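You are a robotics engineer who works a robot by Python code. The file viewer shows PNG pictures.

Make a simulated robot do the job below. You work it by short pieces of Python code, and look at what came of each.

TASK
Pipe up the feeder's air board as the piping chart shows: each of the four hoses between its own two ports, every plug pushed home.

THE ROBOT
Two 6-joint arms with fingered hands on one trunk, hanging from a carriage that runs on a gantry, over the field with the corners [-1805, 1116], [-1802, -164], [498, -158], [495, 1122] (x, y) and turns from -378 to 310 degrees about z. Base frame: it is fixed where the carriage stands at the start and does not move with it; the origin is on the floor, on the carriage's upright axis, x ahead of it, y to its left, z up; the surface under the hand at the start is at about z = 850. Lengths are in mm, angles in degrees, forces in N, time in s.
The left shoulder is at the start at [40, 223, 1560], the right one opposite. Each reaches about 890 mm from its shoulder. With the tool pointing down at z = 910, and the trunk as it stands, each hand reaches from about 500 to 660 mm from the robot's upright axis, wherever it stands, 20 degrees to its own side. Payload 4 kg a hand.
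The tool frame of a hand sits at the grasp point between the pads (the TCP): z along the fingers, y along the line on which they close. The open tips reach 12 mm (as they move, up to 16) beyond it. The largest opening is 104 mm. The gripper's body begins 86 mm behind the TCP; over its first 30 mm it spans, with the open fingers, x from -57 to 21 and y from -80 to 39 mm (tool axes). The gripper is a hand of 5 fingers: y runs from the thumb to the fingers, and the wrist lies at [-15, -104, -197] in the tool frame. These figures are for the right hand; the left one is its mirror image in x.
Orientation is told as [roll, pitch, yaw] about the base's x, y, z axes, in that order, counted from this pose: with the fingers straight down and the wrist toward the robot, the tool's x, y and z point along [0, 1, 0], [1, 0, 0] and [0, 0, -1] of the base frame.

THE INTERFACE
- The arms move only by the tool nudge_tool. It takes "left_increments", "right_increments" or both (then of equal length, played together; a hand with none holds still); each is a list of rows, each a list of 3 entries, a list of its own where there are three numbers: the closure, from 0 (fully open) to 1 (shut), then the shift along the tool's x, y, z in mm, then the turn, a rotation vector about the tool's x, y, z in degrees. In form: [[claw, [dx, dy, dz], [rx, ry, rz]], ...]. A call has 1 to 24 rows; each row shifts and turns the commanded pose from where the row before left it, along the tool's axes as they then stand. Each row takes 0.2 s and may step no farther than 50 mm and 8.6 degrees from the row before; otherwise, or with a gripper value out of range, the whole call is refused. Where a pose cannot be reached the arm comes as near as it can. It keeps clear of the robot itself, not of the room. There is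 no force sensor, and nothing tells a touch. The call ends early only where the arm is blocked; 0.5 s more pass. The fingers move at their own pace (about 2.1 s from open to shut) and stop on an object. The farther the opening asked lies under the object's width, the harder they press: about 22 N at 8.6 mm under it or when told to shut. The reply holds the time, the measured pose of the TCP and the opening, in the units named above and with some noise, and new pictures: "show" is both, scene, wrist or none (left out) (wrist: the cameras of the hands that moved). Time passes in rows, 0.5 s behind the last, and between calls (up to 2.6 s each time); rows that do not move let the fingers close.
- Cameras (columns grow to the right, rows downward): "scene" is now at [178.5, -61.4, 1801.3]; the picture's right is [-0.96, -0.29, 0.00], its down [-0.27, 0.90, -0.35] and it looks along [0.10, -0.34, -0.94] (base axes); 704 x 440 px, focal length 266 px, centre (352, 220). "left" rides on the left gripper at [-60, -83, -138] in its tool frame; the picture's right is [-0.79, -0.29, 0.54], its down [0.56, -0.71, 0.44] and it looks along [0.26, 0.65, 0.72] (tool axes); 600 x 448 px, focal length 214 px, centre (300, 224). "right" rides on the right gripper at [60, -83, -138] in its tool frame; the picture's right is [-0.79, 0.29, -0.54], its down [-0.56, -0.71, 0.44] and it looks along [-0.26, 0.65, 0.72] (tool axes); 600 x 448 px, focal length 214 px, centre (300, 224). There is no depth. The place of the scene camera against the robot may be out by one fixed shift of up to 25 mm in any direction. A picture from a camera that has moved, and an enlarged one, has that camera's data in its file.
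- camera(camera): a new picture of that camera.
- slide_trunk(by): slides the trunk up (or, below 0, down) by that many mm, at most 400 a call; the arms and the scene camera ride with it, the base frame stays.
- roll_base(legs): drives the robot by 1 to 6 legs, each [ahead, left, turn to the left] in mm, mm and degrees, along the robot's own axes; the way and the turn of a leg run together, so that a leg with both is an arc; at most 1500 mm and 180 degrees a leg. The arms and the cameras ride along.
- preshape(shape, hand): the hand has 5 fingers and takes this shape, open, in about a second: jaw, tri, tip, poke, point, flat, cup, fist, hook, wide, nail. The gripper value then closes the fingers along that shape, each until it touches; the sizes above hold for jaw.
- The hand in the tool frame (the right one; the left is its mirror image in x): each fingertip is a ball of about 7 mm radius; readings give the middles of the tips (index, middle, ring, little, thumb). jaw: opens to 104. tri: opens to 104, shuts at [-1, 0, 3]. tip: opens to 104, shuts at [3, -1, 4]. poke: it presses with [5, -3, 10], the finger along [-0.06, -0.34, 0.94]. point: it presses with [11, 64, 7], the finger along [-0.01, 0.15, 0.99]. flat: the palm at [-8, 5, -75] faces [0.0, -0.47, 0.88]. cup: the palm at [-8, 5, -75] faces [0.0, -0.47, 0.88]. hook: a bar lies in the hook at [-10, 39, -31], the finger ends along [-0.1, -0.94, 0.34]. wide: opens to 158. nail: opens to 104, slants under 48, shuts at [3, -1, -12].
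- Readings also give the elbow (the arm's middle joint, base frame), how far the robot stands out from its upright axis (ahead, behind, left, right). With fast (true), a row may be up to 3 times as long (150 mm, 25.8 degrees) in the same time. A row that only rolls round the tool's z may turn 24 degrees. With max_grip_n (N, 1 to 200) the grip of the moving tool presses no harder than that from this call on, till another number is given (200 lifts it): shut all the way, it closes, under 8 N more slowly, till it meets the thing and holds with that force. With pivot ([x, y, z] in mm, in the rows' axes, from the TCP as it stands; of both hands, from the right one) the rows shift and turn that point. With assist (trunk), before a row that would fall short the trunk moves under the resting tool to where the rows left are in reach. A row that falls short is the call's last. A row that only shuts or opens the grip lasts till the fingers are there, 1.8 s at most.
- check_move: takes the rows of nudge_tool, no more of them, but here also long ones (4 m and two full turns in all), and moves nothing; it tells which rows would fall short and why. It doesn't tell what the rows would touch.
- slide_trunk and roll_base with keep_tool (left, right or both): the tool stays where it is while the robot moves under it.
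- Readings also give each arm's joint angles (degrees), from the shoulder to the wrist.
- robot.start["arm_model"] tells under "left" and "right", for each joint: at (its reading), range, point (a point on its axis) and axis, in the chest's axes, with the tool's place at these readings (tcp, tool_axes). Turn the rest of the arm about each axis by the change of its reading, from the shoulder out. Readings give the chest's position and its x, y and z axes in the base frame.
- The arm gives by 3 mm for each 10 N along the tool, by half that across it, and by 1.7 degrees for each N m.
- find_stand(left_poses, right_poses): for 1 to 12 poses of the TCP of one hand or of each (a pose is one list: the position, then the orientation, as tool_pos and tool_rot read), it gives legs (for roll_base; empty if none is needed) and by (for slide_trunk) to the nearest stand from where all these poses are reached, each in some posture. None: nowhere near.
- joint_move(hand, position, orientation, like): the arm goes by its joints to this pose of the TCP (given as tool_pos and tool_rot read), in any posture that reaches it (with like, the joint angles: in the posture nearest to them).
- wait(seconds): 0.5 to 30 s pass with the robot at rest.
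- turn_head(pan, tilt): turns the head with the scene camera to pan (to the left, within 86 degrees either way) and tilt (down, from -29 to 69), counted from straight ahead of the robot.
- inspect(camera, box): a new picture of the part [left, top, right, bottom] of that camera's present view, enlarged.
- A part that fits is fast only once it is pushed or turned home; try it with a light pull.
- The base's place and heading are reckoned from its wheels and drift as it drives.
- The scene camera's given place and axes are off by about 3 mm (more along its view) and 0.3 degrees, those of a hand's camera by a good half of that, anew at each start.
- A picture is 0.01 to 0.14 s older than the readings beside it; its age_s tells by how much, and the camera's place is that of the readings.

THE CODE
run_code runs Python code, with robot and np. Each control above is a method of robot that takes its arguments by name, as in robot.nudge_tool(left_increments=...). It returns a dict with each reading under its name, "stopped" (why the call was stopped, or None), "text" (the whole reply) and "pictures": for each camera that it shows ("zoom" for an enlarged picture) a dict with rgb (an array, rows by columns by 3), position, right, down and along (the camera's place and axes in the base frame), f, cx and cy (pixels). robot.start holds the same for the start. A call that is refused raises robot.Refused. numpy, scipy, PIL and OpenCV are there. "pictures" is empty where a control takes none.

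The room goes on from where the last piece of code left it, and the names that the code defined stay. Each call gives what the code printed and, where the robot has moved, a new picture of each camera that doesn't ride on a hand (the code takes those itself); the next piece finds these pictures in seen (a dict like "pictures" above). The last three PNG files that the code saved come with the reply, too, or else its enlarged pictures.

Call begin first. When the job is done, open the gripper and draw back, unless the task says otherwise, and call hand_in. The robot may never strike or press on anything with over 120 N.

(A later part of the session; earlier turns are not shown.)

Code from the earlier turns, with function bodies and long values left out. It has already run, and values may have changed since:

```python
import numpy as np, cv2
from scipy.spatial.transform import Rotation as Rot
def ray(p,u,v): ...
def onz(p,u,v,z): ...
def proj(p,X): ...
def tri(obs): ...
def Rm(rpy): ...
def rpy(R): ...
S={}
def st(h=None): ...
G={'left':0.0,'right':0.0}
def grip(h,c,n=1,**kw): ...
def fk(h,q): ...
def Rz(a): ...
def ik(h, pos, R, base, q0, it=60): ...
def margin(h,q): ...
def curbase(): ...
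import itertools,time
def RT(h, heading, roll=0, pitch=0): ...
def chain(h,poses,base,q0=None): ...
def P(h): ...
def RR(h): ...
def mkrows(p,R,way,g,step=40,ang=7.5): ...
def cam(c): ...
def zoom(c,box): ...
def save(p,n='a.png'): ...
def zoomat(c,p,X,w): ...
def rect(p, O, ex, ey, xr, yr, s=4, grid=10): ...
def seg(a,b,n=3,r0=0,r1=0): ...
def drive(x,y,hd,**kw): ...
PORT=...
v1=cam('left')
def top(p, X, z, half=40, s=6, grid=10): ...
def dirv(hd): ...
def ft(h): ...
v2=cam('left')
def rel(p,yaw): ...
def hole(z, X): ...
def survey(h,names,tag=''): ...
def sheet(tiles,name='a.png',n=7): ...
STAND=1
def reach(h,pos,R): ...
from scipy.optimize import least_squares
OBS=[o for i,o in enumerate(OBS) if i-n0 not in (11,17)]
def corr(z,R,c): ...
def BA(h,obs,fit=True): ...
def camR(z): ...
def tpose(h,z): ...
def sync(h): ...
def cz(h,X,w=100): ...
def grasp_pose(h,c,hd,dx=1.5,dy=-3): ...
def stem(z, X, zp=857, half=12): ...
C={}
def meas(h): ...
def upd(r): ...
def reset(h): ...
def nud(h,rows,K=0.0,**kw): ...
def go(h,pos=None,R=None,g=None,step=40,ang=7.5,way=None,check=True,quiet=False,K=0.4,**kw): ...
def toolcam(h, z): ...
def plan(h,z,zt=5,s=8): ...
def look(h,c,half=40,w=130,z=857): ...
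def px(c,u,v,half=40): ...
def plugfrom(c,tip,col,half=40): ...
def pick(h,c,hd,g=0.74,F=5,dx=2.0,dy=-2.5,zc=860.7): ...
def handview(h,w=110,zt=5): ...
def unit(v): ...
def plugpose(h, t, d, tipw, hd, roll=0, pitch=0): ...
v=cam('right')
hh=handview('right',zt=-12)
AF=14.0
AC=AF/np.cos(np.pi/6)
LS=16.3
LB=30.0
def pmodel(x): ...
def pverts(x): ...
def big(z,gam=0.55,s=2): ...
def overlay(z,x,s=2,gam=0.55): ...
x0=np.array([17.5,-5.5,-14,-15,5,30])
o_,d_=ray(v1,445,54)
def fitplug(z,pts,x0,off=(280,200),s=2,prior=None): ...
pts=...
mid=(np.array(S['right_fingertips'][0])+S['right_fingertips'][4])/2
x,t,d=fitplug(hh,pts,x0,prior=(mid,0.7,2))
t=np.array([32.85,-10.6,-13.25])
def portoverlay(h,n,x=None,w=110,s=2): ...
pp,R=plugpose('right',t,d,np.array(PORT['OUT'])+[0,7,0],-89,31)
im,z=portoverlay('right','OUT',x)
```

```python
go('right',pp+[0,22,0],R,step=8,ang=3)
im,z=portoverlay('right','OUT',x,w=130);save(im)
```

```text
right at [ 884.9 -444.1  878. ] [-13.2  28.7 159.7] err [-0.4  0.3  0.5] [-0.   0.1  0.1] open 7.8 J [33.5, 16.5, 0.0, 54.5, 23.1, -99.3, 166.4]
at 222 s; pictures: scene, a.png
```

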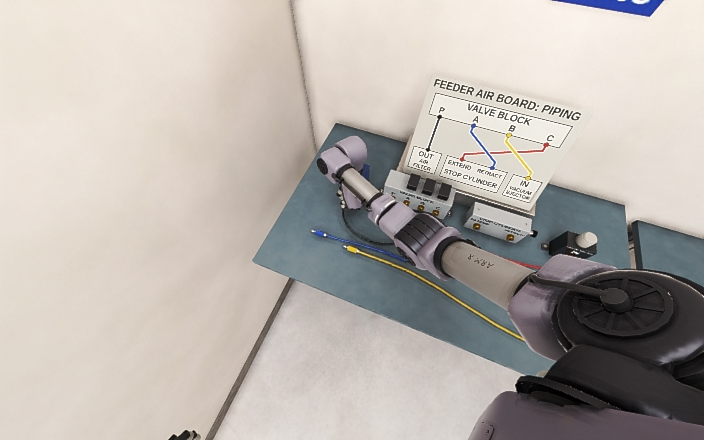

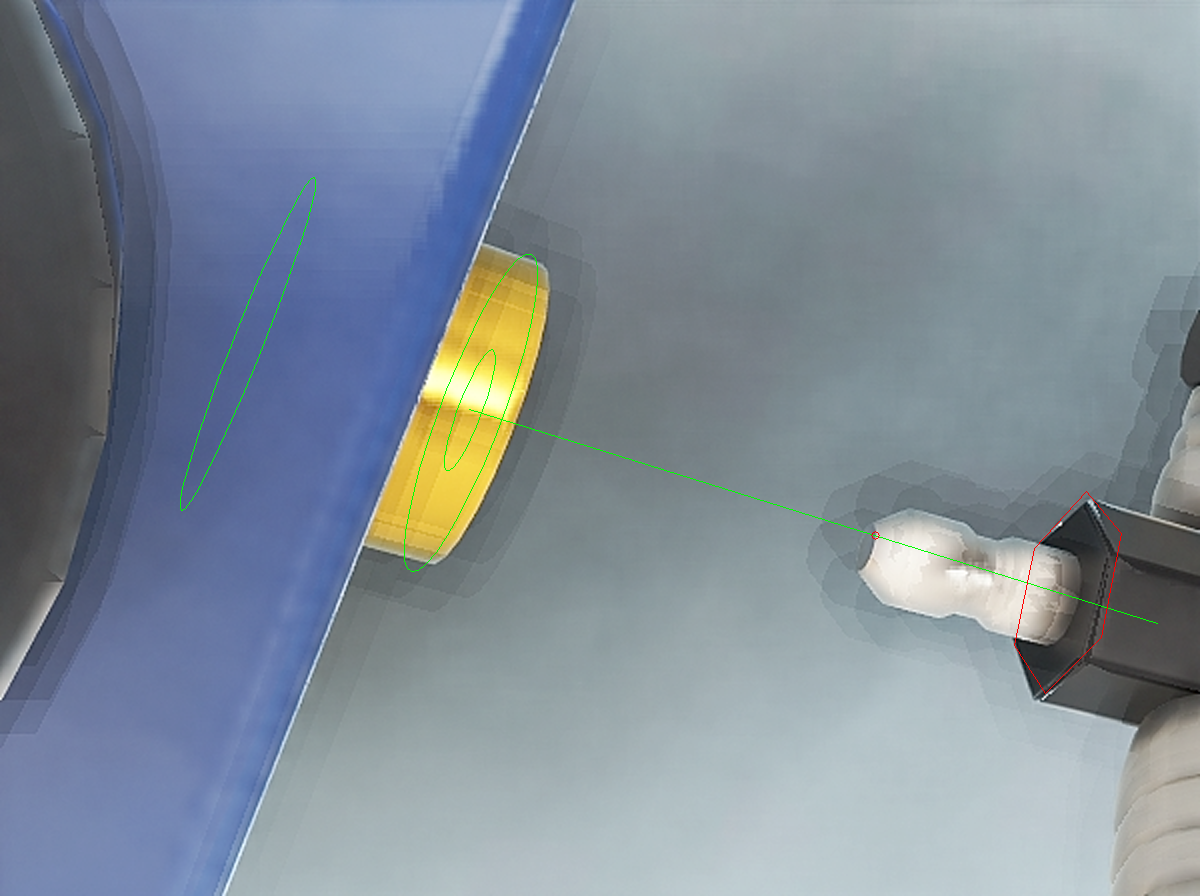

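```python
def crop(z,x,lab='',gam=0.6):
    im=big(z,gam,1);F,B,T=pverts(x);q=lambda X:tuple(int(round(k)) for k in proj(z,X))
    for i in range(6): cv2.line(im,q(F[i]),q(F[(i+1)%6]),(255,0,0),1)
    for i in range(6): cv2.circle(im,q(B[i]),2,(255,0,0),-1)
    cv2.putText(im,lab,(5,20),0,0.7,(0,255,0),2);return im
go('right',pp,R,step=6,ang=3)
ims=[]
for dy in (5,9,12,15):
    go('right',pp+[0,-dy,0],R,step=2,K=0);print(ft('right'))
    ims.append(crop(handview('right',zt=-12),x,'tip %d'%(dy-7)))
save(np.vstack([np.hstack(ims[:2]),np.hstack(ims[2:])]))
```

```text
right at [ 885.  -467.2  877.1] [-13.4  28.7 159.7] err [-0.3 -0.8 -0.5] [0.1 0.1 0.1] open 7.8 J [37.5, 18.0, 0.0, 46.7, 23.1, -96.3, 163.1]
right at [ 884.6 -472.7  878.1] [-13.2  28.7 159.7] err [-0.6 -1.3  0.6] [-0.   0.1  0. ] open 7.8 J [38.5, 18.2, 0.0, 44.9, 23.0, -95.6, 162.3]
[[7.3, 8.7, -11.7], [-9.9, -2.5, -58.6], [0.0, -14.7, -13.0]]
right at [ 885.6 -476.3  877.8] [-13.3  28.7 159.7] err [ 0.3 -0.9  0.2] [0.1 0.1 0.1] open 8.0 J [39.5, 18.5, 0.0, 43.1, 22.9, -95.0, 161.7]
[[7.3, 8.7, -11.7], [-9.9, -2.5, -58.6], [1.3, -14.2, -12.8]]
right at [ 885.6 -476.8  878.2] [-13.4  28.6 159.6] err [0.3 1.6 0.6] [0.1 0.2 0. ] open 8.0 J [40.3, 18.5, 0.0, 41.5, 22.8, -94.4, 161.2]
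[[7.3, 8.7, -11.7], [-9.9, -2.5, -58.6], [0.5, -12.3, -13.1]]
right at [ 886.  -478.5  877. ] [-13.4  28.7 159.7] err [ 0.8  2.9 -0.6] [0.2 0.1 0.1] open 7.8 J [40.7, 18.6, 0.0, 40.6, 22.7, -94.0, 160.8]
[[7.3, 8.7, -11.7], [-9.9, -2.5, -58.6], [0.4, -13.2, -12.7]]
at 227 s; pictures: scene, a.png
```

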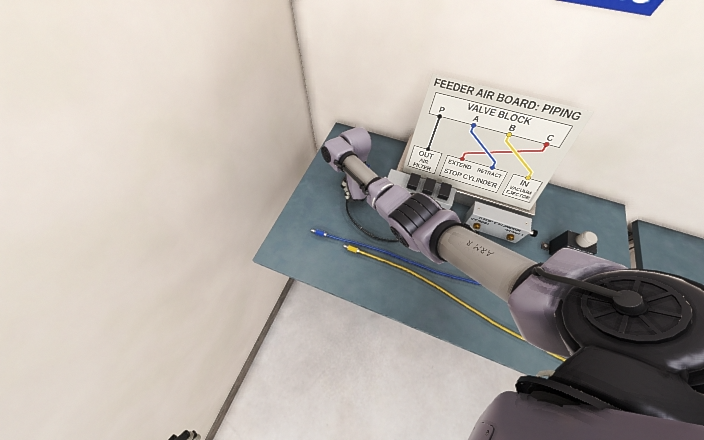

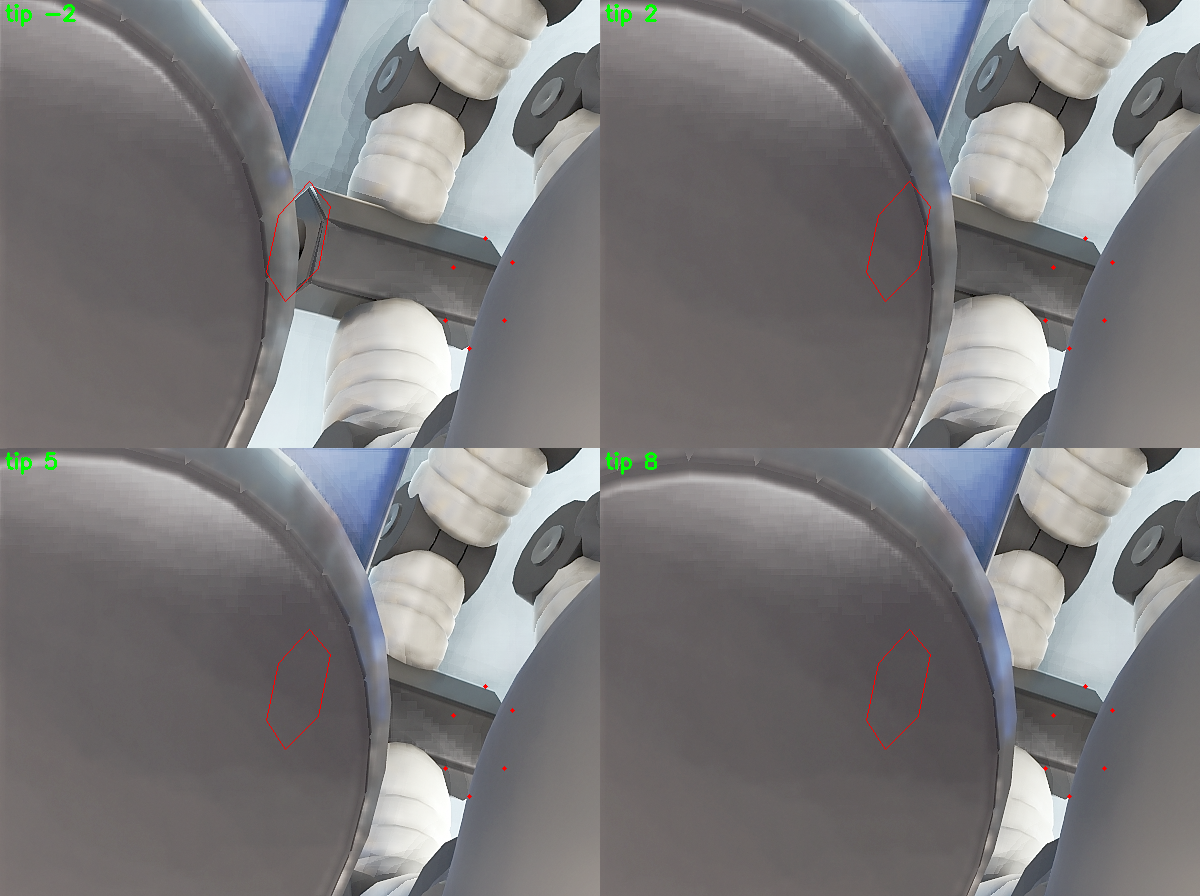

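```python
ps=cam('scene');zs=zoomat('scene',ps,[880,-500,900],110);v=cam('right')
save(np.hstack([np.pad(zs['rgb'],((0,8),(0,0),(0,0))),v['rgb']]))
for i in range(2):
    upd(robot.wait(seconds=0.5));print(meas('right')[0]-C['right'][0],S['chest position'],S['right_elbow'])
```

```text
[ 0.709  2.814 -0.537] [491.8, 114.2, 1402.1] [652.4, -288.7, 1173.7]
[ 0.661  2.809 -0.54 ] [491.8, 114.1, 1402.1] [652.4, -288.7, 1173.7]
at 228 s; pictures: scene, a.png
```

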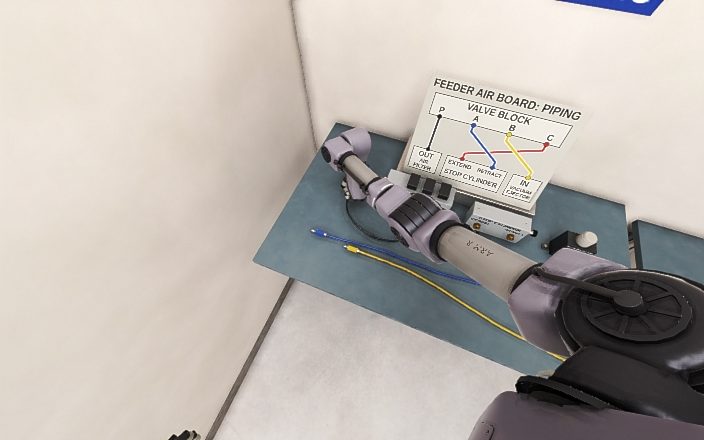

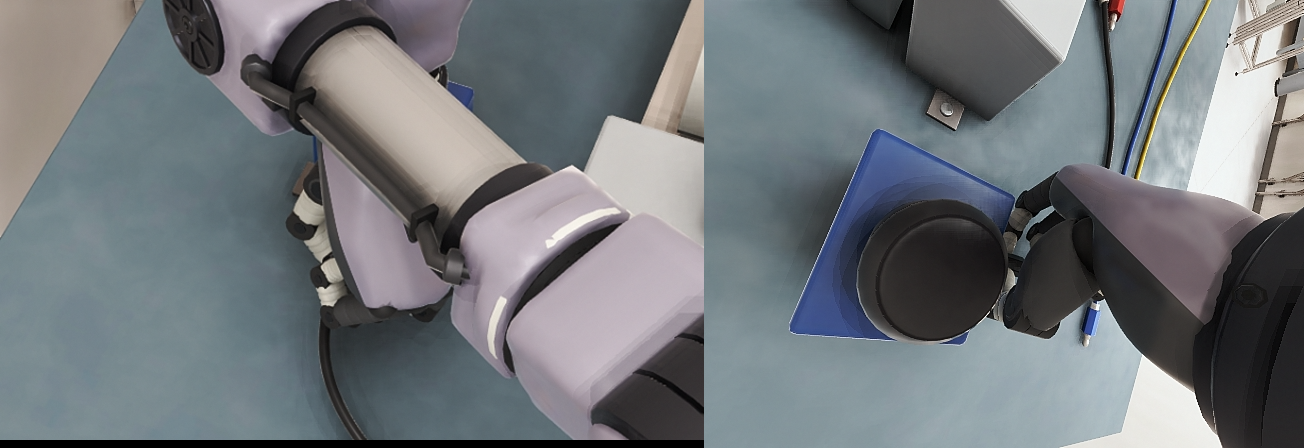

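```python
ims=[]
for dy in (17,19,21,23):
    go('right',pp+[0,-dy,0],R,step=2,K=0);print(ft('right'))
    ims.append(crop(handview('right',zt=-12),x,'tip %d'%(dy-7)))
save(np.vstack([np.hstack(ims[:2]),np.hstack(ims[2:])]))
```

```text
right at [ 885.2 -481.8  877.4] [-13.4  28.6 159.6] err [-0.1  1.6 -0.2] [0.2 0.2 0.1] open 7.8 J [41.3, 18.7, 0.0, 39.6, 22.6, -93.7, 160.5]
[[7.3, 8.7, -11.7], [-9.9, -2.5, -58.6], [0.4, -13.2, -12.7]]
right at [ 885.5 -481.5  876.4] [-13.5  28.6 159.5] err [ 0.2  3.9 -1.2] [0.2 0.1 0. ] open 7.8 J [42.1, 18.8, 0.0, 37.9, 22.5, -92.9, 160.0]
[[7.3, 8.7, -11.7], [-9.9, -2.5, -58.6], [0.4, -13.2, -12.7]]
right at [ 886.2 -484.   876.6] [-13.6  28.6 159.5] err [ 0.9  3.4 -1. ] [0.3 0.2 0. ] open 7.8 J [42.5, 18.8, 0.0, 37.2, 22.4, -92.7, 159.7]
[[7.3, 8.7, -11.7], [-9.9, -2.5, -58.6], [0.4, -13.2, -12.7]]
right at [ 886.1 -484.   876.3] [-13.5  28.5 159.5] err [ 0.8  5.4 -1.2] [0.3 0.2 0. ] open 7.8 J [42.9, 18.8, 0.0, 36.4, 22.3, -92.3, 159.5]
[[7.3, 8.7, -11.7], [-9.9, -2.5, -58.6], [0.4, -13.2, -12.7]]
at 229 s; pictures: scene, a.png
```

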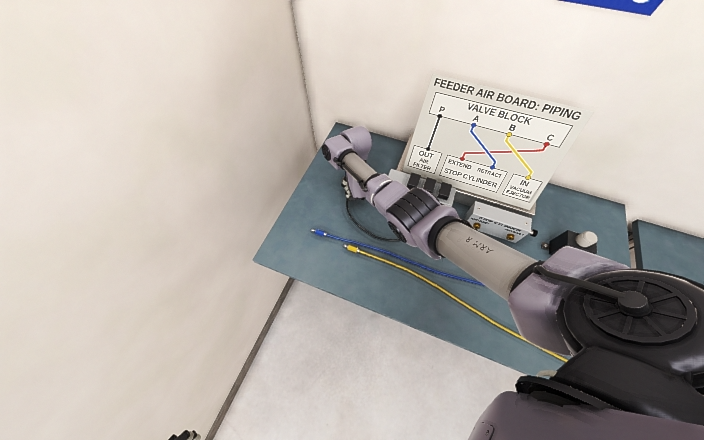

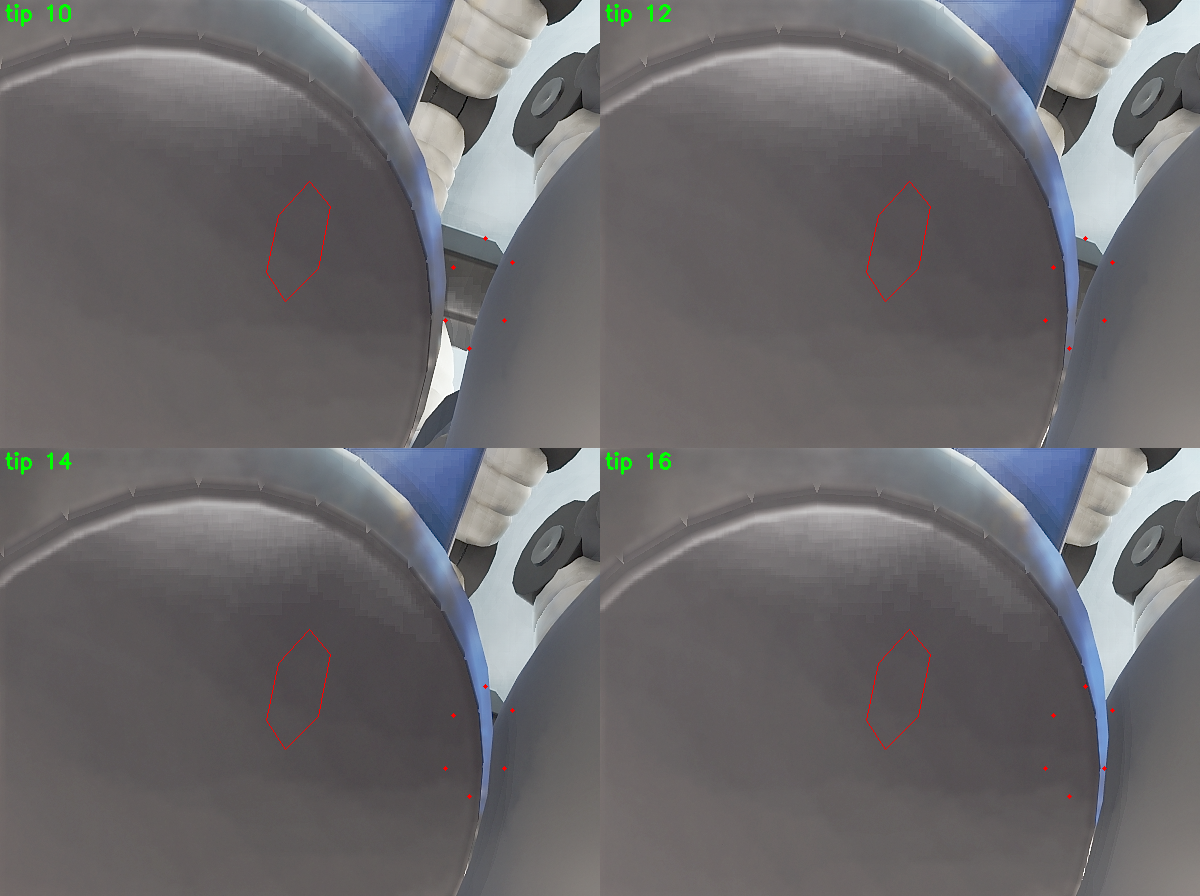

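```python
for dy in (25,27,29):
    go('right',pp+[0,-dy,0],R,step=2,K=0);print(ft('right'))
    if meas('right')[0][1]-C['right'][0][1]>8: break
```

```text
right at [ 885.8 -485.1  874.7] [-13.6  28.6 159.4] err [ 0.5  6.3 -2.9] [ 0.3  0.2 -0.1] open 7.7 J [43.7, 18.9, 0.0, 34.8, 22.1, -91.6, 159.0]
[[7.3, 8.7, -11.7], [-9.9, -2.5, -58.6], [-1.0, -12.6, -14.1]]
right at [ 885.6 -486.5  874.9] [-13.6  28.6 159.4] err [ 0.3  6.9 -2.7] [ 0.3  0.2 -0.1] open 7.7 J [44.2, 18.9, 0.0, 33.9, 22.0, -91.2, 158.7]
[[7.3, 8.7, -11.7], [-9.9, -2.5, -58.6], [-1.0, -12.6, -14.1]]
right at [ 886.1 -488.4  874.5] [-13.6  28.5 159.5] err [ 0.8  7.  -3. ] [ 0.3  0.2 -0. ] open 7.7 J [44.9, 19.0, 0.0, 32.4, 21.8, -90.7, 158.2]
[[7.3, 8.7, -11.7], [-9.9, -2.5, -58.6], [-1.0, -12.6, -14.1]]
at 231 s; pictures: scene
```

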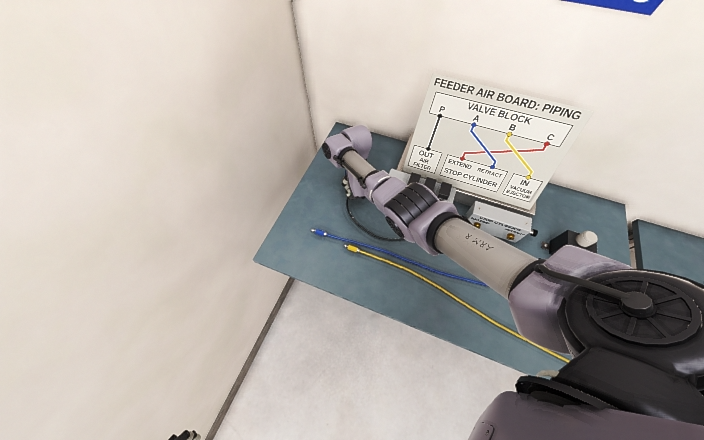

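```python
for dy in (31,28,25,23,21,20,19):
    go('right',pp+[0,-dy,0],R,step=2,K=0);print('   ',dy,S['chest position'],S['robot x, y, heading'],ft('right'))
```

```text
right at [ 885.8 -490.5  875.3] [-13.5  28.5 159.6] err [ 0.6  6.9 -2.3] [0.3 0.2 0. ] open 7.7 J [45.7, 19.1, 0.0, 30.9, 21.6, -90.0, 157.7]
    31 [492.3, 113.6, 1402.3] [496.0, 113.0, -17.9] [[7.3, 8.7, -11.7], [-9.9, -2.5, -58.6], [-0.3, -12.4, -14.1]]
right at [ 886.1 -489.4  875.8] [-13.4  28.6 159.5] err [ 0.8  5.  -1.7] [ 0.2  0.1 -0.1] open 7.8 J [45.0, 19.1, 0.0, 32.3, 21.7, -90.6, 158.2]
    28 [492.3, 113.3, 1402.3] [496.0, 113.0, -17.9] [[7.3, 8.7, -11.7], [-9.9, -2.5, -58.6], [-0.3, -13.3, -14.6]]
right at [ 886.6 -488.6  876.6] [-13.4  28.7 159.7] err [ 1.3  2.9 -0.9] [0.1 0.1 0.1] open 7.8 J [44.1, 19.0, 0.0, 34.0, 21.9, -91.2, 158.6]
    25 [493.9, 113.5, 1402.1] [492.2, 113.9, -18.1] [[7.3, 8.7, -11.7], [-9.9, -2.5, -58.6], [-0.3, -13.3, -14.6]]
right at [ 885.8 -489.1  876.7] [-13.2  28.8 159.7] err [ 0.6  0.3 -0.9] [-0.   0.1  0.1] open 7.8 J [43.5, 19.0, 0.0, 35.2, 22.1, -91.7, 159.0]
    23 [493.8, 113.1, 1402.0] [492.2, 113.9, -18.1] [[7.3, 8.7, -11.7], [-9.9, -2.5, -58.6], [0.7, -13.8, -12.9]]
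right at [ 885.7 -487.7  877.3] [-13.2  28.7 159.8] err [ 0.4 -0.3 -0.3] [-0.   0.1  0.2] open 7.7 J [43.1, 19.0, 0.0, 35.9, 22.1, -92.0, 159.2]
    21 [492.7, 111.5, 1401.5] [492.2, 113.9, -18.1] [[7.3, 8.7, -11.7], [-9.9, -2.5, -58.6], [0.7, -13.8, -12.9]]
right at [ 885.4 -487.5  877.1] [-13.2  28.8 159.8] err [ 0.1 -1.1 -0.5] [-0.1  0.1  0.1] open 7.7 J [42.6, 19.0, 0.0, 36.7, 22.3, -92.3, 159.3]
    20 [492.8, 111.3, 1401.5] [492.2, 113.9, -18.1] [[7.3, 8.7, -11.7], [-9.9, -2.5, -58.6], [0.7, -13.8, -12.9]]
right at [ 884.8 -487.8  876.5] [-13.2  28.7 159.8] err [-0.5 -2.4 -1. ] [-0.1  0.1  0.1] open 7.7 J [42.7, 18.9, 0.0, 36.7, 22.2, -92.3, 159.3]
    19 [492.7, 111.2, 1401.5] [492.2, 113.9, -18.1] [[7.3, 8.7, -11.7], [-9.9, -2.5, -58.6], [0.7, -13.8, -12.9]]
at 235 s; pictures: scene
```

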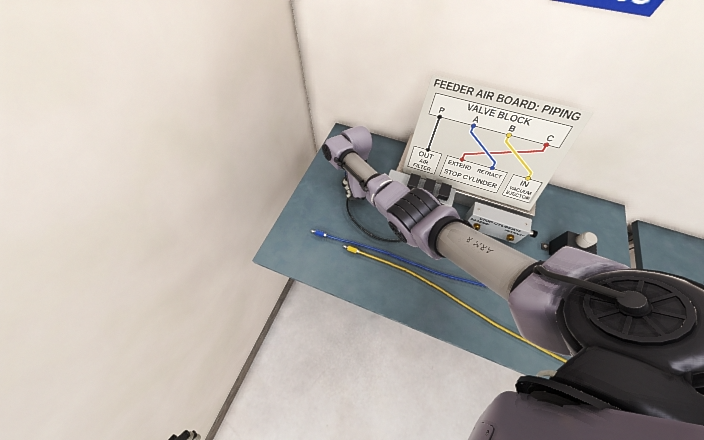

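```python
go('right',pp+[0,-22,0],R,step=2,K=0)
grip('right',0.68,n=3);print(S['right_opening'])
p_=C['right'][0];Rr=C['right'][1]
go('right',p_-Rr[:,2]*25+[0,15,0],Rr,step=8)
go('right',[870,-420,930],RT('right',-75,20),step=20)
z=cz('right',np.array(PORT['OUT'])+[0,15,0],100)
def sideview(z,n,s=8):
    X=PORT[n];return rect(z,X,[-1,0,0],[0,1,0],(-25,25),(-18,50),s=s,grid=5)
save(np.hstack([np.pad(big(z,0.7,1),((0,96),(0,0),(0,0))),sideview(z,'OUT')]))
```

```text
right at [ 885.7 -487.7  876.5] [-13.3  28.8 159.9] err [ 0.5  0.7 -1. ] [-0.   0.   0.2] open 7.7 J [43.2, 19.0, 0.0, 35.8, 22.2, -92.0, 159.0]
34.0
right at [ 873.2 -474.1  898.7] [-13.3  28.8 159.6] err [ 1.   0.7 -0.1] [-0.   0.1 -0. ] open 34.0 J [34.5, 20.2, 0.0, 55.2, 25.7, -101.7, 164.9]
right at [ 869.3 -420.3  930.6] [  -0.3   20.1 -165.5] err [-0.7 -0.3  0.6] [ 0.3 -0.  -0.3] open 34.0 J [30.1, 9.3, 0.0, 68.5, -2.3, -112.4, 141.2]
at 240 s; pictures: scene, a.png
```

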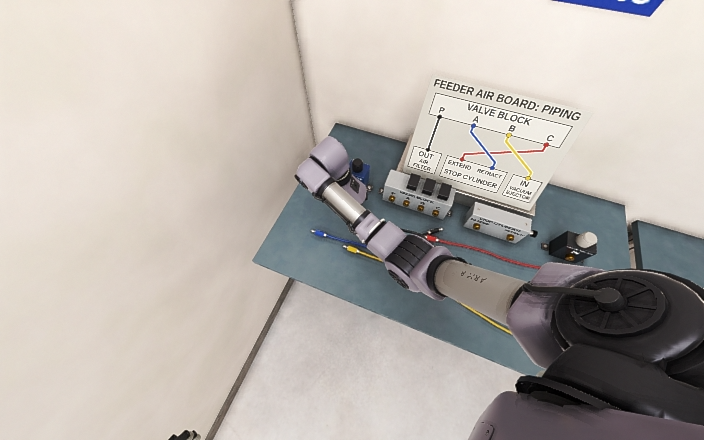

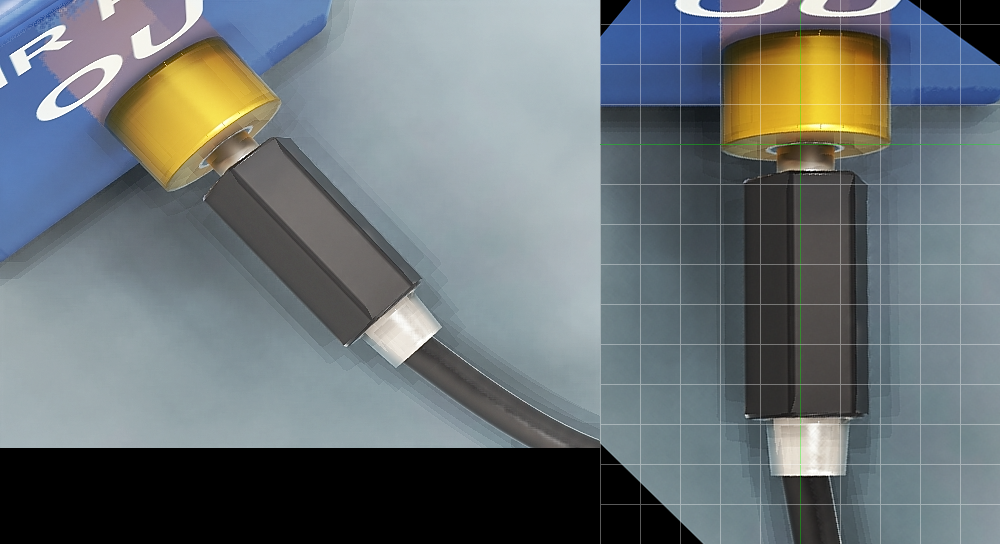

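```python
upd(robot.preshape(shape='tri',hand='right'));grip('right',0.66,n=3,max_grip_n=30)
X=np.array(PORT['OUT'])+[-0.6,0,0]
R=RT('right',-90,27);pp=X+[0,22,0]-R@[0,-1.5,1.5]
go('right',pp-R[:,2]*30+[0,5,0],R,step=20);go('right',pp-R[:,2]*15,R,step=10,quiet=True);go('right',pp,R,step=6)
h0=handview('right',zt=0)
grip('right',1.0,n=1);grip('right',1.0,n=3);print(S['right_opening'],ft('right'),meas('right')[0]-pp)
h1=handview('right',zt=0)
save(np.hstack([big(h0,0.7,1),big(h1,0.7,1)]))
```

```text
right at [ 863.9 -482.1  915.2] [   0.2   27.2 -179.9] err [ 0.7 -0.5  0.4] [-0.2 -0.2 -0. ] open 37.0 J [31.1, 17.2, 0.0, 62.8, 10.2, -103.6, 153.6]
right at [ 877.8 -486.7  888. ] [   0.   27. -180.] err [ 1.1 -0.1  0. ] [-0.  0.  0.] open 37.0 J [35.5, 15.7, 0.0, 50.8, 8.1, -96.2, 152.1]
7.7 [[5.2, 9.8, 3.9], [-10.4, 9.8, 3.8], [-0.5, -13.3, 2.3]] [ 0.867 -0.457  0.013]
at 249 s; pictures: scene, a.png
```

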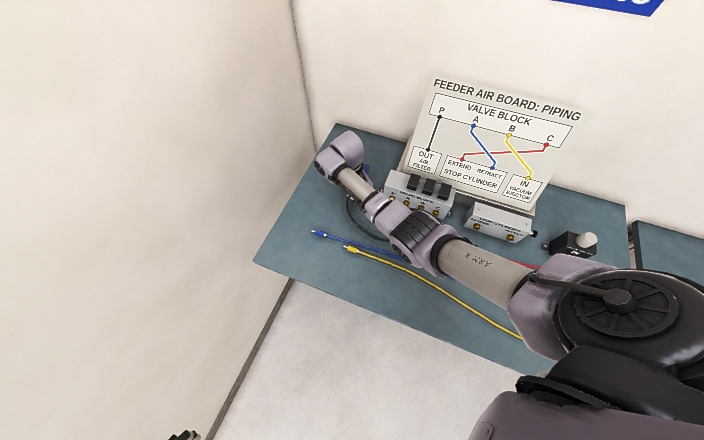

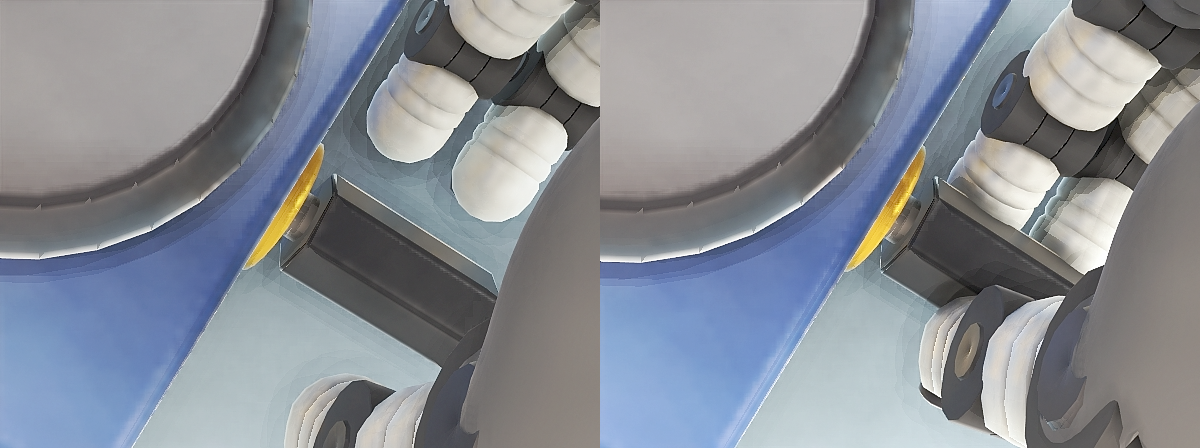

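```python
ims=[]
for dy in (2,4,6,8,10,12):
    go('right',pp+[0,-dy,0],R,step=2,K=0)
    im=big(handview('right',zt=0),0.7,1)[100:380,200:560].copy();cv2.putText(im,str(dy),(5,20),0,0.7,(0,255,0),2);ims.append(im)
    if meas('right')[0][1]-C['right'][0][1]>10.5: break
while len(ims)<6: ims.append(ims[-1]*0)
save(np.vstack([np.hstack(ims[:3]),np.hstack(ims[3:])]))
```

```text
right at [ 876.8 -487.5  887.6] [   0.1   27.1 -179.9] err [ 0.   1.1 -0.4] [-0.1 -0.1  0. ] open 7.6 J [35.5, 15.8, 0.0, 50.6, 8.1, -96.0, 152.0]
right at [ 877.4 -488.2  887.4] [ -0.1  27.  180. ] err [ 0.7  2.3 -0.6] [ 0.1 -0.   0. ] open 7.2 J [35.8, 15.9, 0.0, 50.1, 8.3, -95.8, 151.8]
right at [ 876.9 -488.2  886.7] [ -0.3  27.  179.9] err [ 0.1  4.4 -1.3] [0.3 0.  0.1] open 7.3 J [36.0, 16.0, 0.0, 49.7, 8.3, -95.8, 151.7]
right at [ 877.4 -488.6  887. ] [ -0.4  27.  179.9] err [ 0.6  5.9 -1. ] [0.4 0.  0.1] open 7.3 J [36.3, 16.1, 0.0, 49.2, 8.4, -95.5, 151.4]
right at [ 877.1 -489.3  886.5] [ -0.6  27.  179.8] err [ 0.4  7.2 -1.5] [ 0.5 -0.   0.1] open 7.3 J [36.5, 16.2, 0.0, 48.8, 8.5, -95.4, 151.3]
right at [ 876.5 -491.2  886.4] [ -0.4  27.  179.9] err [-0.3  7.4 -1.6] [0.4 0.  0.1] open 7.1 J [36.9, 16.3, 0.0, 48.1, 8.5, -95.1, 151.0]
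at 253 s; pictures: scene, a.png
```

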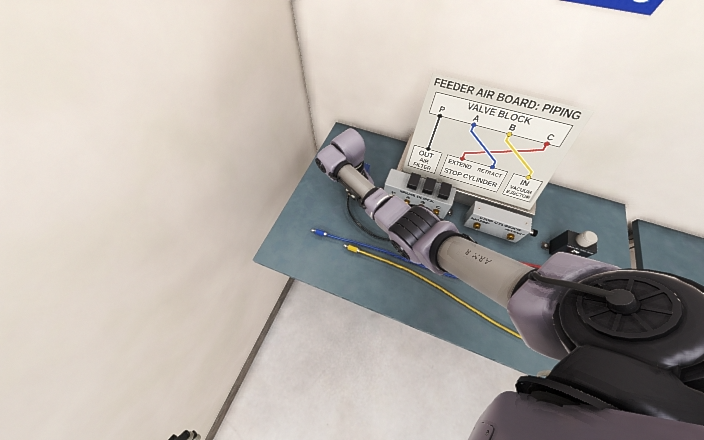

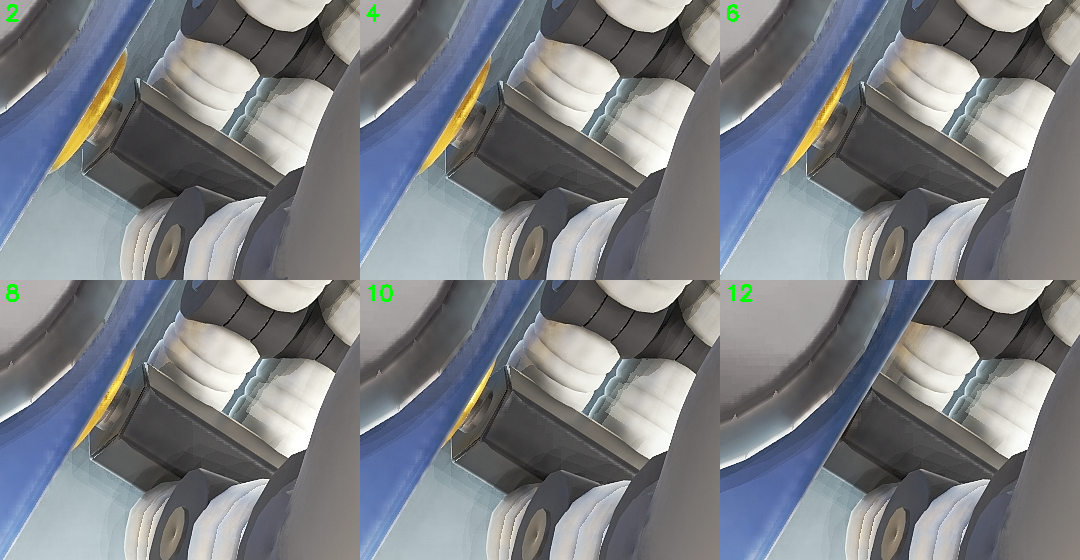

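```python
ims=[]
for dy in (14,16,10,5):
    go('right',pp+[0,-dy,0],R,step=3,K=0)
    im=big(handview('right',zt=0),0.7,1)[100:380,200:560].copy();cv2.putText(im,str(dy),(5,20),0,0.7,(0,255,0),2);ims.append(im)
save(np.hstack(ims))
grip('right',0.68,n=3)
p_=C['right'][0]
go('right',p_-R[:,2]*25+[0,10,0],R,step=8,quiet=True)
go('right',[870,-420,930],RT('right',-75,20),step=20)
z=cz('right',np.array(PORT['OUT'])+[0,15,0],100)
save(np.hstack([np.pad(big(z,0.7,1),((0,96),(0,0),(0,0))),sideview(z,'OUT')]),'b.png')
```

```text
right at [ 876.6 -492.5  886.3] [ -0.5  27.1 179.9] err [-0.2  8.1 -1.7] [ 0.5 -0.1  0.1] open 7.2 J [37.0, 16.4, 0.0, 47.6, 8.6, -94.8, 150.9]
right at [ 878.  -494.7  885.8] [ -0.6  27.  179.9] err [ 1.3  7.9 -2.1] [ 0.6 -0.   0.2] open 7.2 J [37.6, 16.5, 0.0, 46.6, 8.6, -94.4, 150.6]
right at [ 877.6 -493.6  886.5] [ -0.3  27.  179.9] err [ 0.8  3.  -1.5] [0.3 0.  0.1] open 7.2 J [37.0, 16.3, 0.0, 47.8, 8.3, -94.8, 151.1]
right at [ 876.7 -492.2  887.7] [   0.1   27.  -179.9] err [-0.1 -0.6 -0.3] [-0.1 -0.   0.1] open 7.2 J [36.1, 16.1, 0.0, 49.4, 8.1, -95.4, 151.6]
right at [ 868.9 -419.5  930. ] [  -0.2   19.9 -165. ] err [-1.1  0.5  0. ] [0.1 0.1 0. ] open 34.6 J [29.9, 9.2, 0.0, 68.6, -2.6, -112.3, 140.8]
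at 260 s; pictures: scene, a.png, b.png
```

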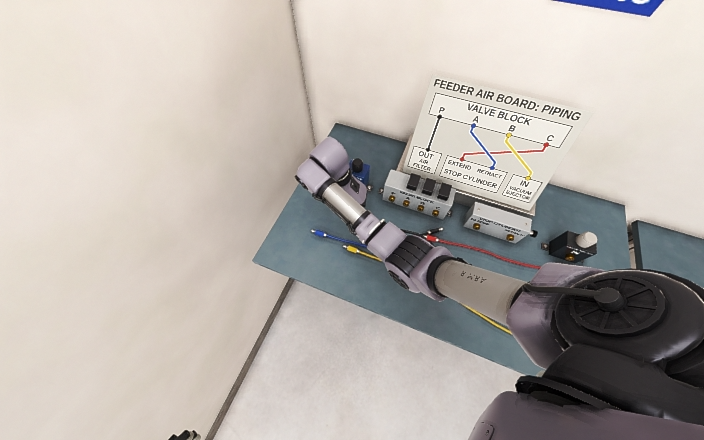

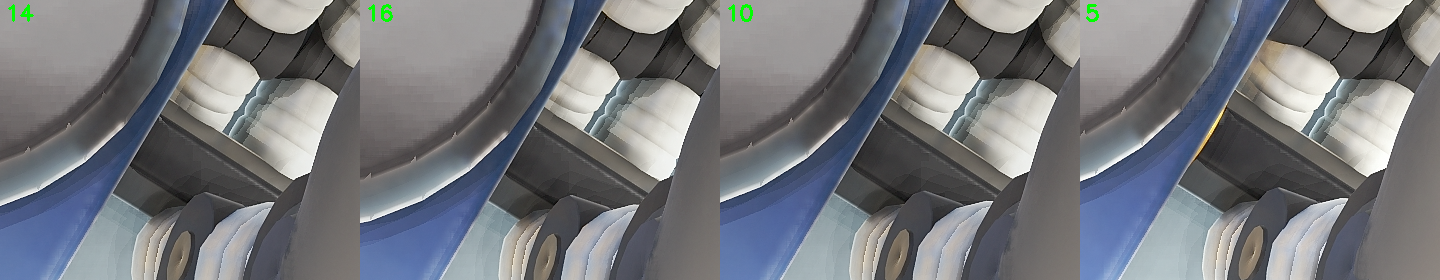

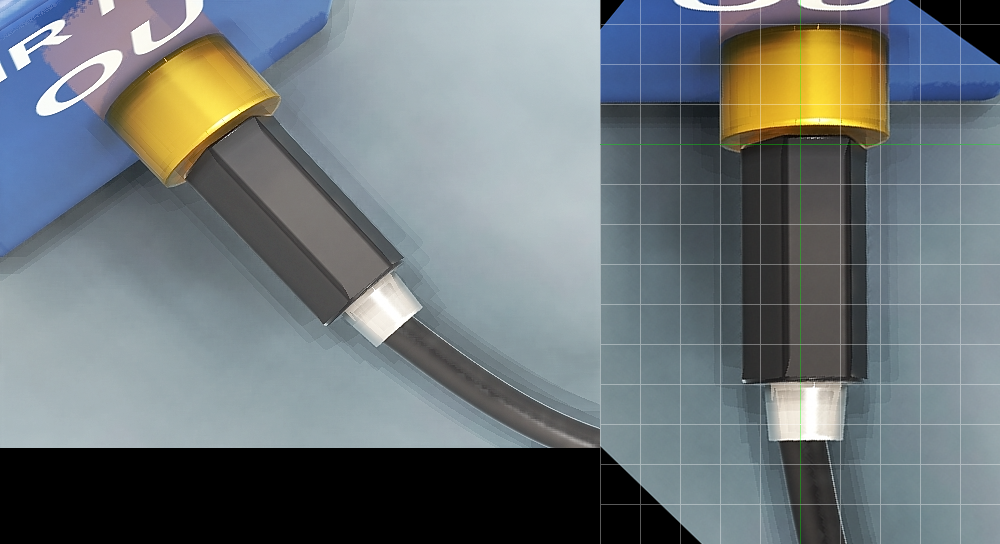

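```python
go('right',way=[([860,-380,980],RT('right',-30,10)),([830,-250,1010],RT('right',50,0))])
upd(robot.slide_trunk(by=70));reset('right');reset('left')
def tablemap(p,xr=(0,1060),yr=(-580,-140),z=856,s=1.4):
    im=rect(p,[0,0,z],[-1,0,0],[0,1,0],(-xr[1],-xr[0]),yr,s=s,grid=50).copy()
    for xx in range(int(np.ceil(xr[0]/100)*100),xr[1],100): cv2.putText(im,str(xx),(int((xr[1]-xx)*s)+2,12),0,0.45,(255,255,0),1)
    for yy in range(int(np.ceil(yr[0]/50)*50),yr[1],50): cv2.putText(im,str(yy),(2,int((yy-yr[0])*s)-2),0,0.45,(255,255,0),1)
    return im
drive(440,300,-18)
drive(440,300,-100)
upd(robot.turn_head(pan=20,tilt=58))
ps=cam('scene');zs=zoomat('scene',ps,[550,-380,860],330);save(tablemap(zs))
```

```text
large deviation [ 11.5 -52.  -10.8]
right at [ 841.5 -302.   999.2] [  1.7   3.8 -71.2] err [ 11.5 -52.  -10.8] [  4.1   0.8 -31.2] open 34.6 J [7.1, -11.2, 0.0, 109.2, -35.9, -91.6, 44.1]
left [850.7, 438.6, 1019.4] [-0.1, 0.1, -18.0] open 34.7 J [-20.3, -3.8, 0.0, 131.6, -2.0, -74.4, -2.5] elb [450.4, 505.9, 1134.3]
right [787.4, -114.3, 1068.5] [1.9, 3.9, -71.4] open 34.6 J [7.5, -11.4, 0.0, 109.7, -36.1, -92.3, 43.7] elb [500.0, 116.5, 1138.6]
base [439.2, 300.9, -17.9] chest [439.7, 297.7, 1467.0] t 266.6
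left [633.4, -90.7, 1019.2] [-0.1, 0.2, -100.1] open 34.7 J [-20.2, -3.8, 0.0, 131.6, -2.0, -74.5, -2.6] elb [644.1, 313.2, 1137.6]
right [77.5, -102.5, 1068.7] [1.8, 4.0, -153.4] open 34.6 J [7.4, -11.4, 0.0, 109.7, -36.1, -92.3, 43.7] elb [266.4, 213.1, 1138.4]
base [438.2, 296.9, -100.0] chest [439.8, 297.5, 1467.0] t 270.6
at 272 s; pictures: scene, a.png
```

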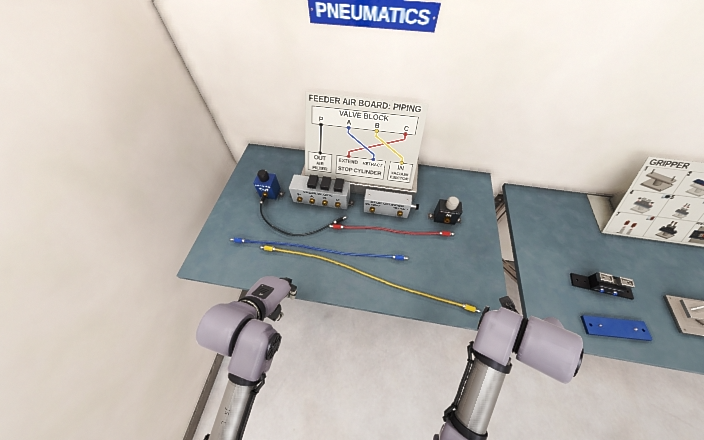

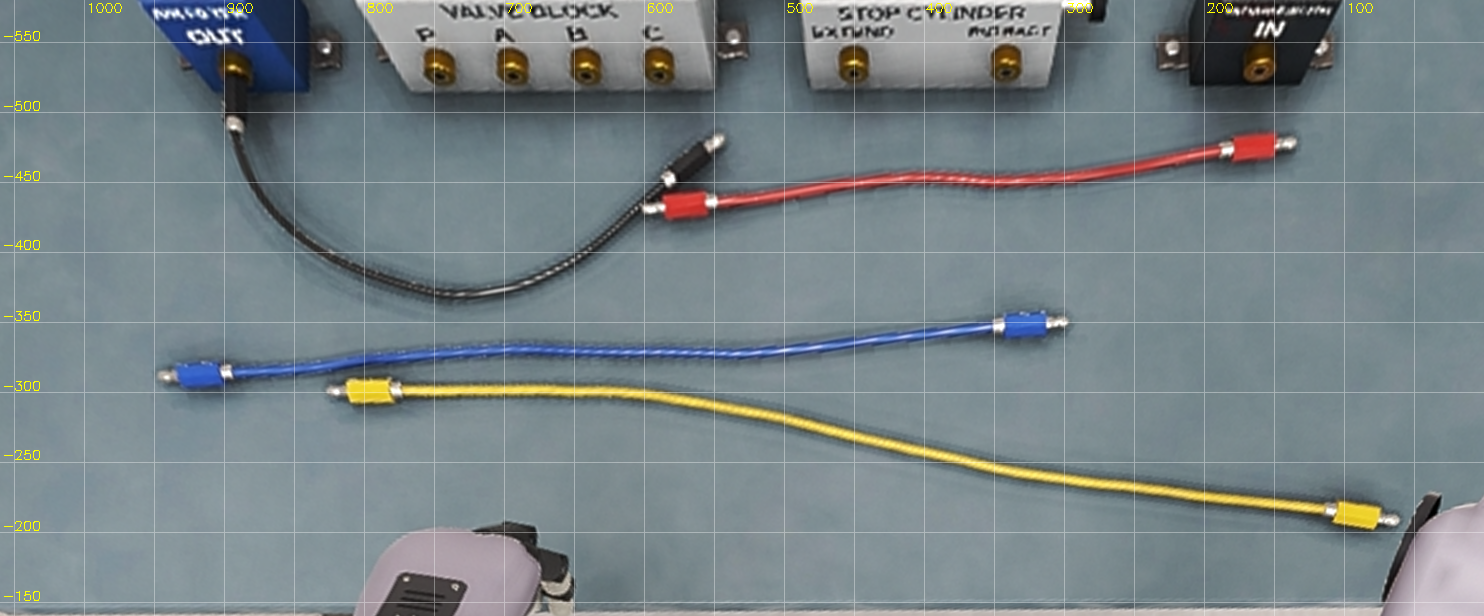

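```python
_nud=nud
def nud(h,rows,K=0.0,**kw):
    r=robot.nudge_tool(**{h+'_increments':rows},**kw); upd(r); G[h]=rows[-1][0]
    p,R=C[h]
    for rw in rows: p=p+R@np.array(rw[1],float);R=R@Rot.from_rotvec(np.radians(rw[2])).as_matrix()
    C[h]=(p,R)
    if r.get('stopped') or 'short' in r['text']:
        reset(h);raise Exception(r['text'])
    if K:
        pm,Rm_=meas(h)
        if np.linalg.norm(pm-p)>5: reset(h);raise Exception('large deviation %s\n'%(pm-p).round(1)+r['text'])
        C[h]=(p+K*(pm-p),R@Rot.from_rotvec(K*Rot.from_matrix(R.T@Rm_).as_rotvec()).as_matrix())
    return r
_drive=drive
def drive(*a,**k):
    global STAND
    r=_drive(*a,**k);reset('left');reset('right');STAND+=1;return r
def trunk(z,**k):
    upd(robot.slide_trunk(by=float(z-S['chest position'][2]),**k));reset('left');reset('right');print('chest',S['chest position'])
reset('left');reset('right')
go('right',*rel([449,-259,-380],19.5))
go('left',*rel([450,260,-400],0))
ps_=[([570,-450,846],RT('left',-150+9)),([520,-445,862],RT('left',180)),([520,-390,862],RT('left',180)),([350,-420,862],RT('left',180)),([650,-420,870],RT('left',-110)),([735,-440,875],RT('left',-71,-10)),([735,-492,875],RT('left',-71,-10))]
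res=[]
for base in itertools.product([150,220,290],[80,130,180],[-125,-110,-95],[1400,1470]):
    o=chain('left',ps_,base,[10,12,0,76,-14,-59,45])
    if o: res.append((round(min(x[1] for x in o)),base,[round(x[1]) for x in o]))
res.sort(key=lambda x:-x[0])
for r_ in res[:8]: print(r_)
```

```text
right at [ 107.7 -100.3 1086.8] [ -0.2   0.  -80.5] err [ 1.  -0.6 -0.2] [0.  0.2 0. ] open 34.6 J [2.1, 6.8, 0.0, 125.7, 17.0, -91.4, -11.7]
left at [ 617.7 -190.8 1067.6] [  -0.2    0.2 -100. ] err [0.1 0.  0.6] [ 0.2  0.2 -0. ] open 34.7 J [0.3, -2.8, 0.0, 122.4, -2.1, -85.9, -1.4]
(30, (150, 80, -110, 1400), [50, 42, 30, 34, 41, 33, 35])
(29, (290, 130, -125, 1470), [49, 45, 37, 29, 40, 36, 40])
(28, (290, 130, -125, 1400), [46, 38, 29, 30, 30, 30, 28])
(28, (290, 180, -125, 1400), [49, 48, 37, 34, 31, 28, 32])
(25, (290, 80, -125, 1470), [44, 38, 30, 25, 38, 31, 36])
(24, (220, 130, -110, 1400), [47, 51, 42, 24, 35, 27, 24])
(23, (220, 80, -125, 1470), [38, 31, 23, 34, 32, 38, 44])
(21, (220, 80, -110, 1400), [48, 43, 36, 21, 33, 25, 28])
at 276 s; pictures: scene
```

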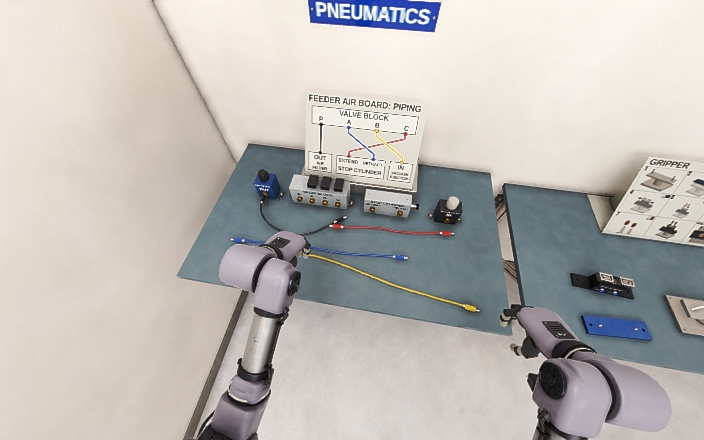

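```python
drive(440,300,-122);drive(290,130,-122)
upd(robot.turn_head(pan=45,tilt=60))
PORT.update(EXT=[451,-511,887],RET=[346,-511,887],IN=[170,-511,887])
def survey(h,names):
    v=cam(h);tiles=[]
    for n in names:
        X=PORT[n];d=np.array(X)-v['position']
        if d@v['along']<30 or -unit(d)[1]<0.2 or np.linalg.norm(d)>420: continue
        u=proj(v,X)
        if not(15<u[0]<585 and 15<u[1]<433): continue
        z=zoomat(h,v,X,100);r=hole(z,X)
        if r is None or r[2]<70 or not(6.5<max(r[1])<14): continue
        OBS.append(dict(h=h,n=n,z={k:z[k] for k in z if k!='rgb'},uv=r[0],R=RR(h),p=P(h),stand=STAND))
        im=z['rgb'].copy();cv2.drawMarker(im,tuple(int(x) for x in r[0]),(255,0,0),cv2.MARKER_CROSS,15,1)
        c=np.clip(r[0].astype(int),[90,90],[510,358]);tl=im[c[1]-90:c[1]+90,c[0]-90:c[0]+90].copy();cv2.putText(tl,'%d %s'%(len(OBS)-1,n),(3,15),0,0.5,(0,255,0),1);tiles.append(tl)
    return v,tiles
T=[]
poses=[([500,-390,980],RT('left',180)),([560,-400,950],RT('left',170,-20)),([640,-400,940],RT('left',180,15)),([720,-410,940],RT('left',-175,0,20)),([780,-410,950],RT('left',180,0,-15)),([740,-390,950],RT('left',-140,-15)),([700,-390,940],RT('left',-110,0)),([640,-380,950],RT('left',-100,-20)),([700,-410,940],RT('left',-160,0))]
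for pos,R in poses:
    try: go('left',pos,R,g=0.7,quiet=True)
    except Exception as e: print('skip',str(e)[:200]);continue
    v,t_=survey('left',['P','A','B','C','EXT','RET']);T+=t_
sheet(T,n=8)
```

```text
left [421.6, -221.4, 1066.8] [-0.2, 0.2, -122.0] open 34.7 J [0.3, -2.7, 0.0, 122.3, -2.1, -85.8, -1.4] elb [579.5, 127.7, 1122.2]
right [-19.0, 52.4, 1086.9] [0.0, 0.0, -102.7] open 34.6 J [2.0, 6.9, 0.0, 125.7, 17.2, -91.2, -11.3] elb [171.6, 366.0, 1126.5]
base [440.6, 297.6, -121.9] chest [439.8, 297.5, 1467.0] t 277.4
left [271.0, -390.9, 1066.3] [-0.3, 0.1, -122.0] open 34.7 J [0.2, -2.7, 0.0, 122.4, -2.0, -85.7, -1.4] elb [425.1, -39.3, 1122.9]
right [-169.5, -116.0, 1086.2] [-0.1, 0.0, -102.6] open 34.6 J [2.0, 6.9, 0.0, 125.7, 17.2, -91.3, -11.3] elb [18.5, 198.2, 1127.4]
base [288.2, 131.6, -122.2] chest [288.5, 129.8, 1467.3] t 279.4
skip offline IK fails at [ 743.771 -409.833  944.046] [  5.988   0.341 -86.98 ] q=[-66.     82.745   0.     79.886 -46.873 -19.319 160.331] e=73.0
skip offline IK fails at [ 733.206 -396.574  946.692] [  5.661   8.673 -61.203] q=[-65.556  79.91    0.     95.105  13.47  -35.369 119.61 ] e=21.5
at 292 s; pictures: scene, a.png
```

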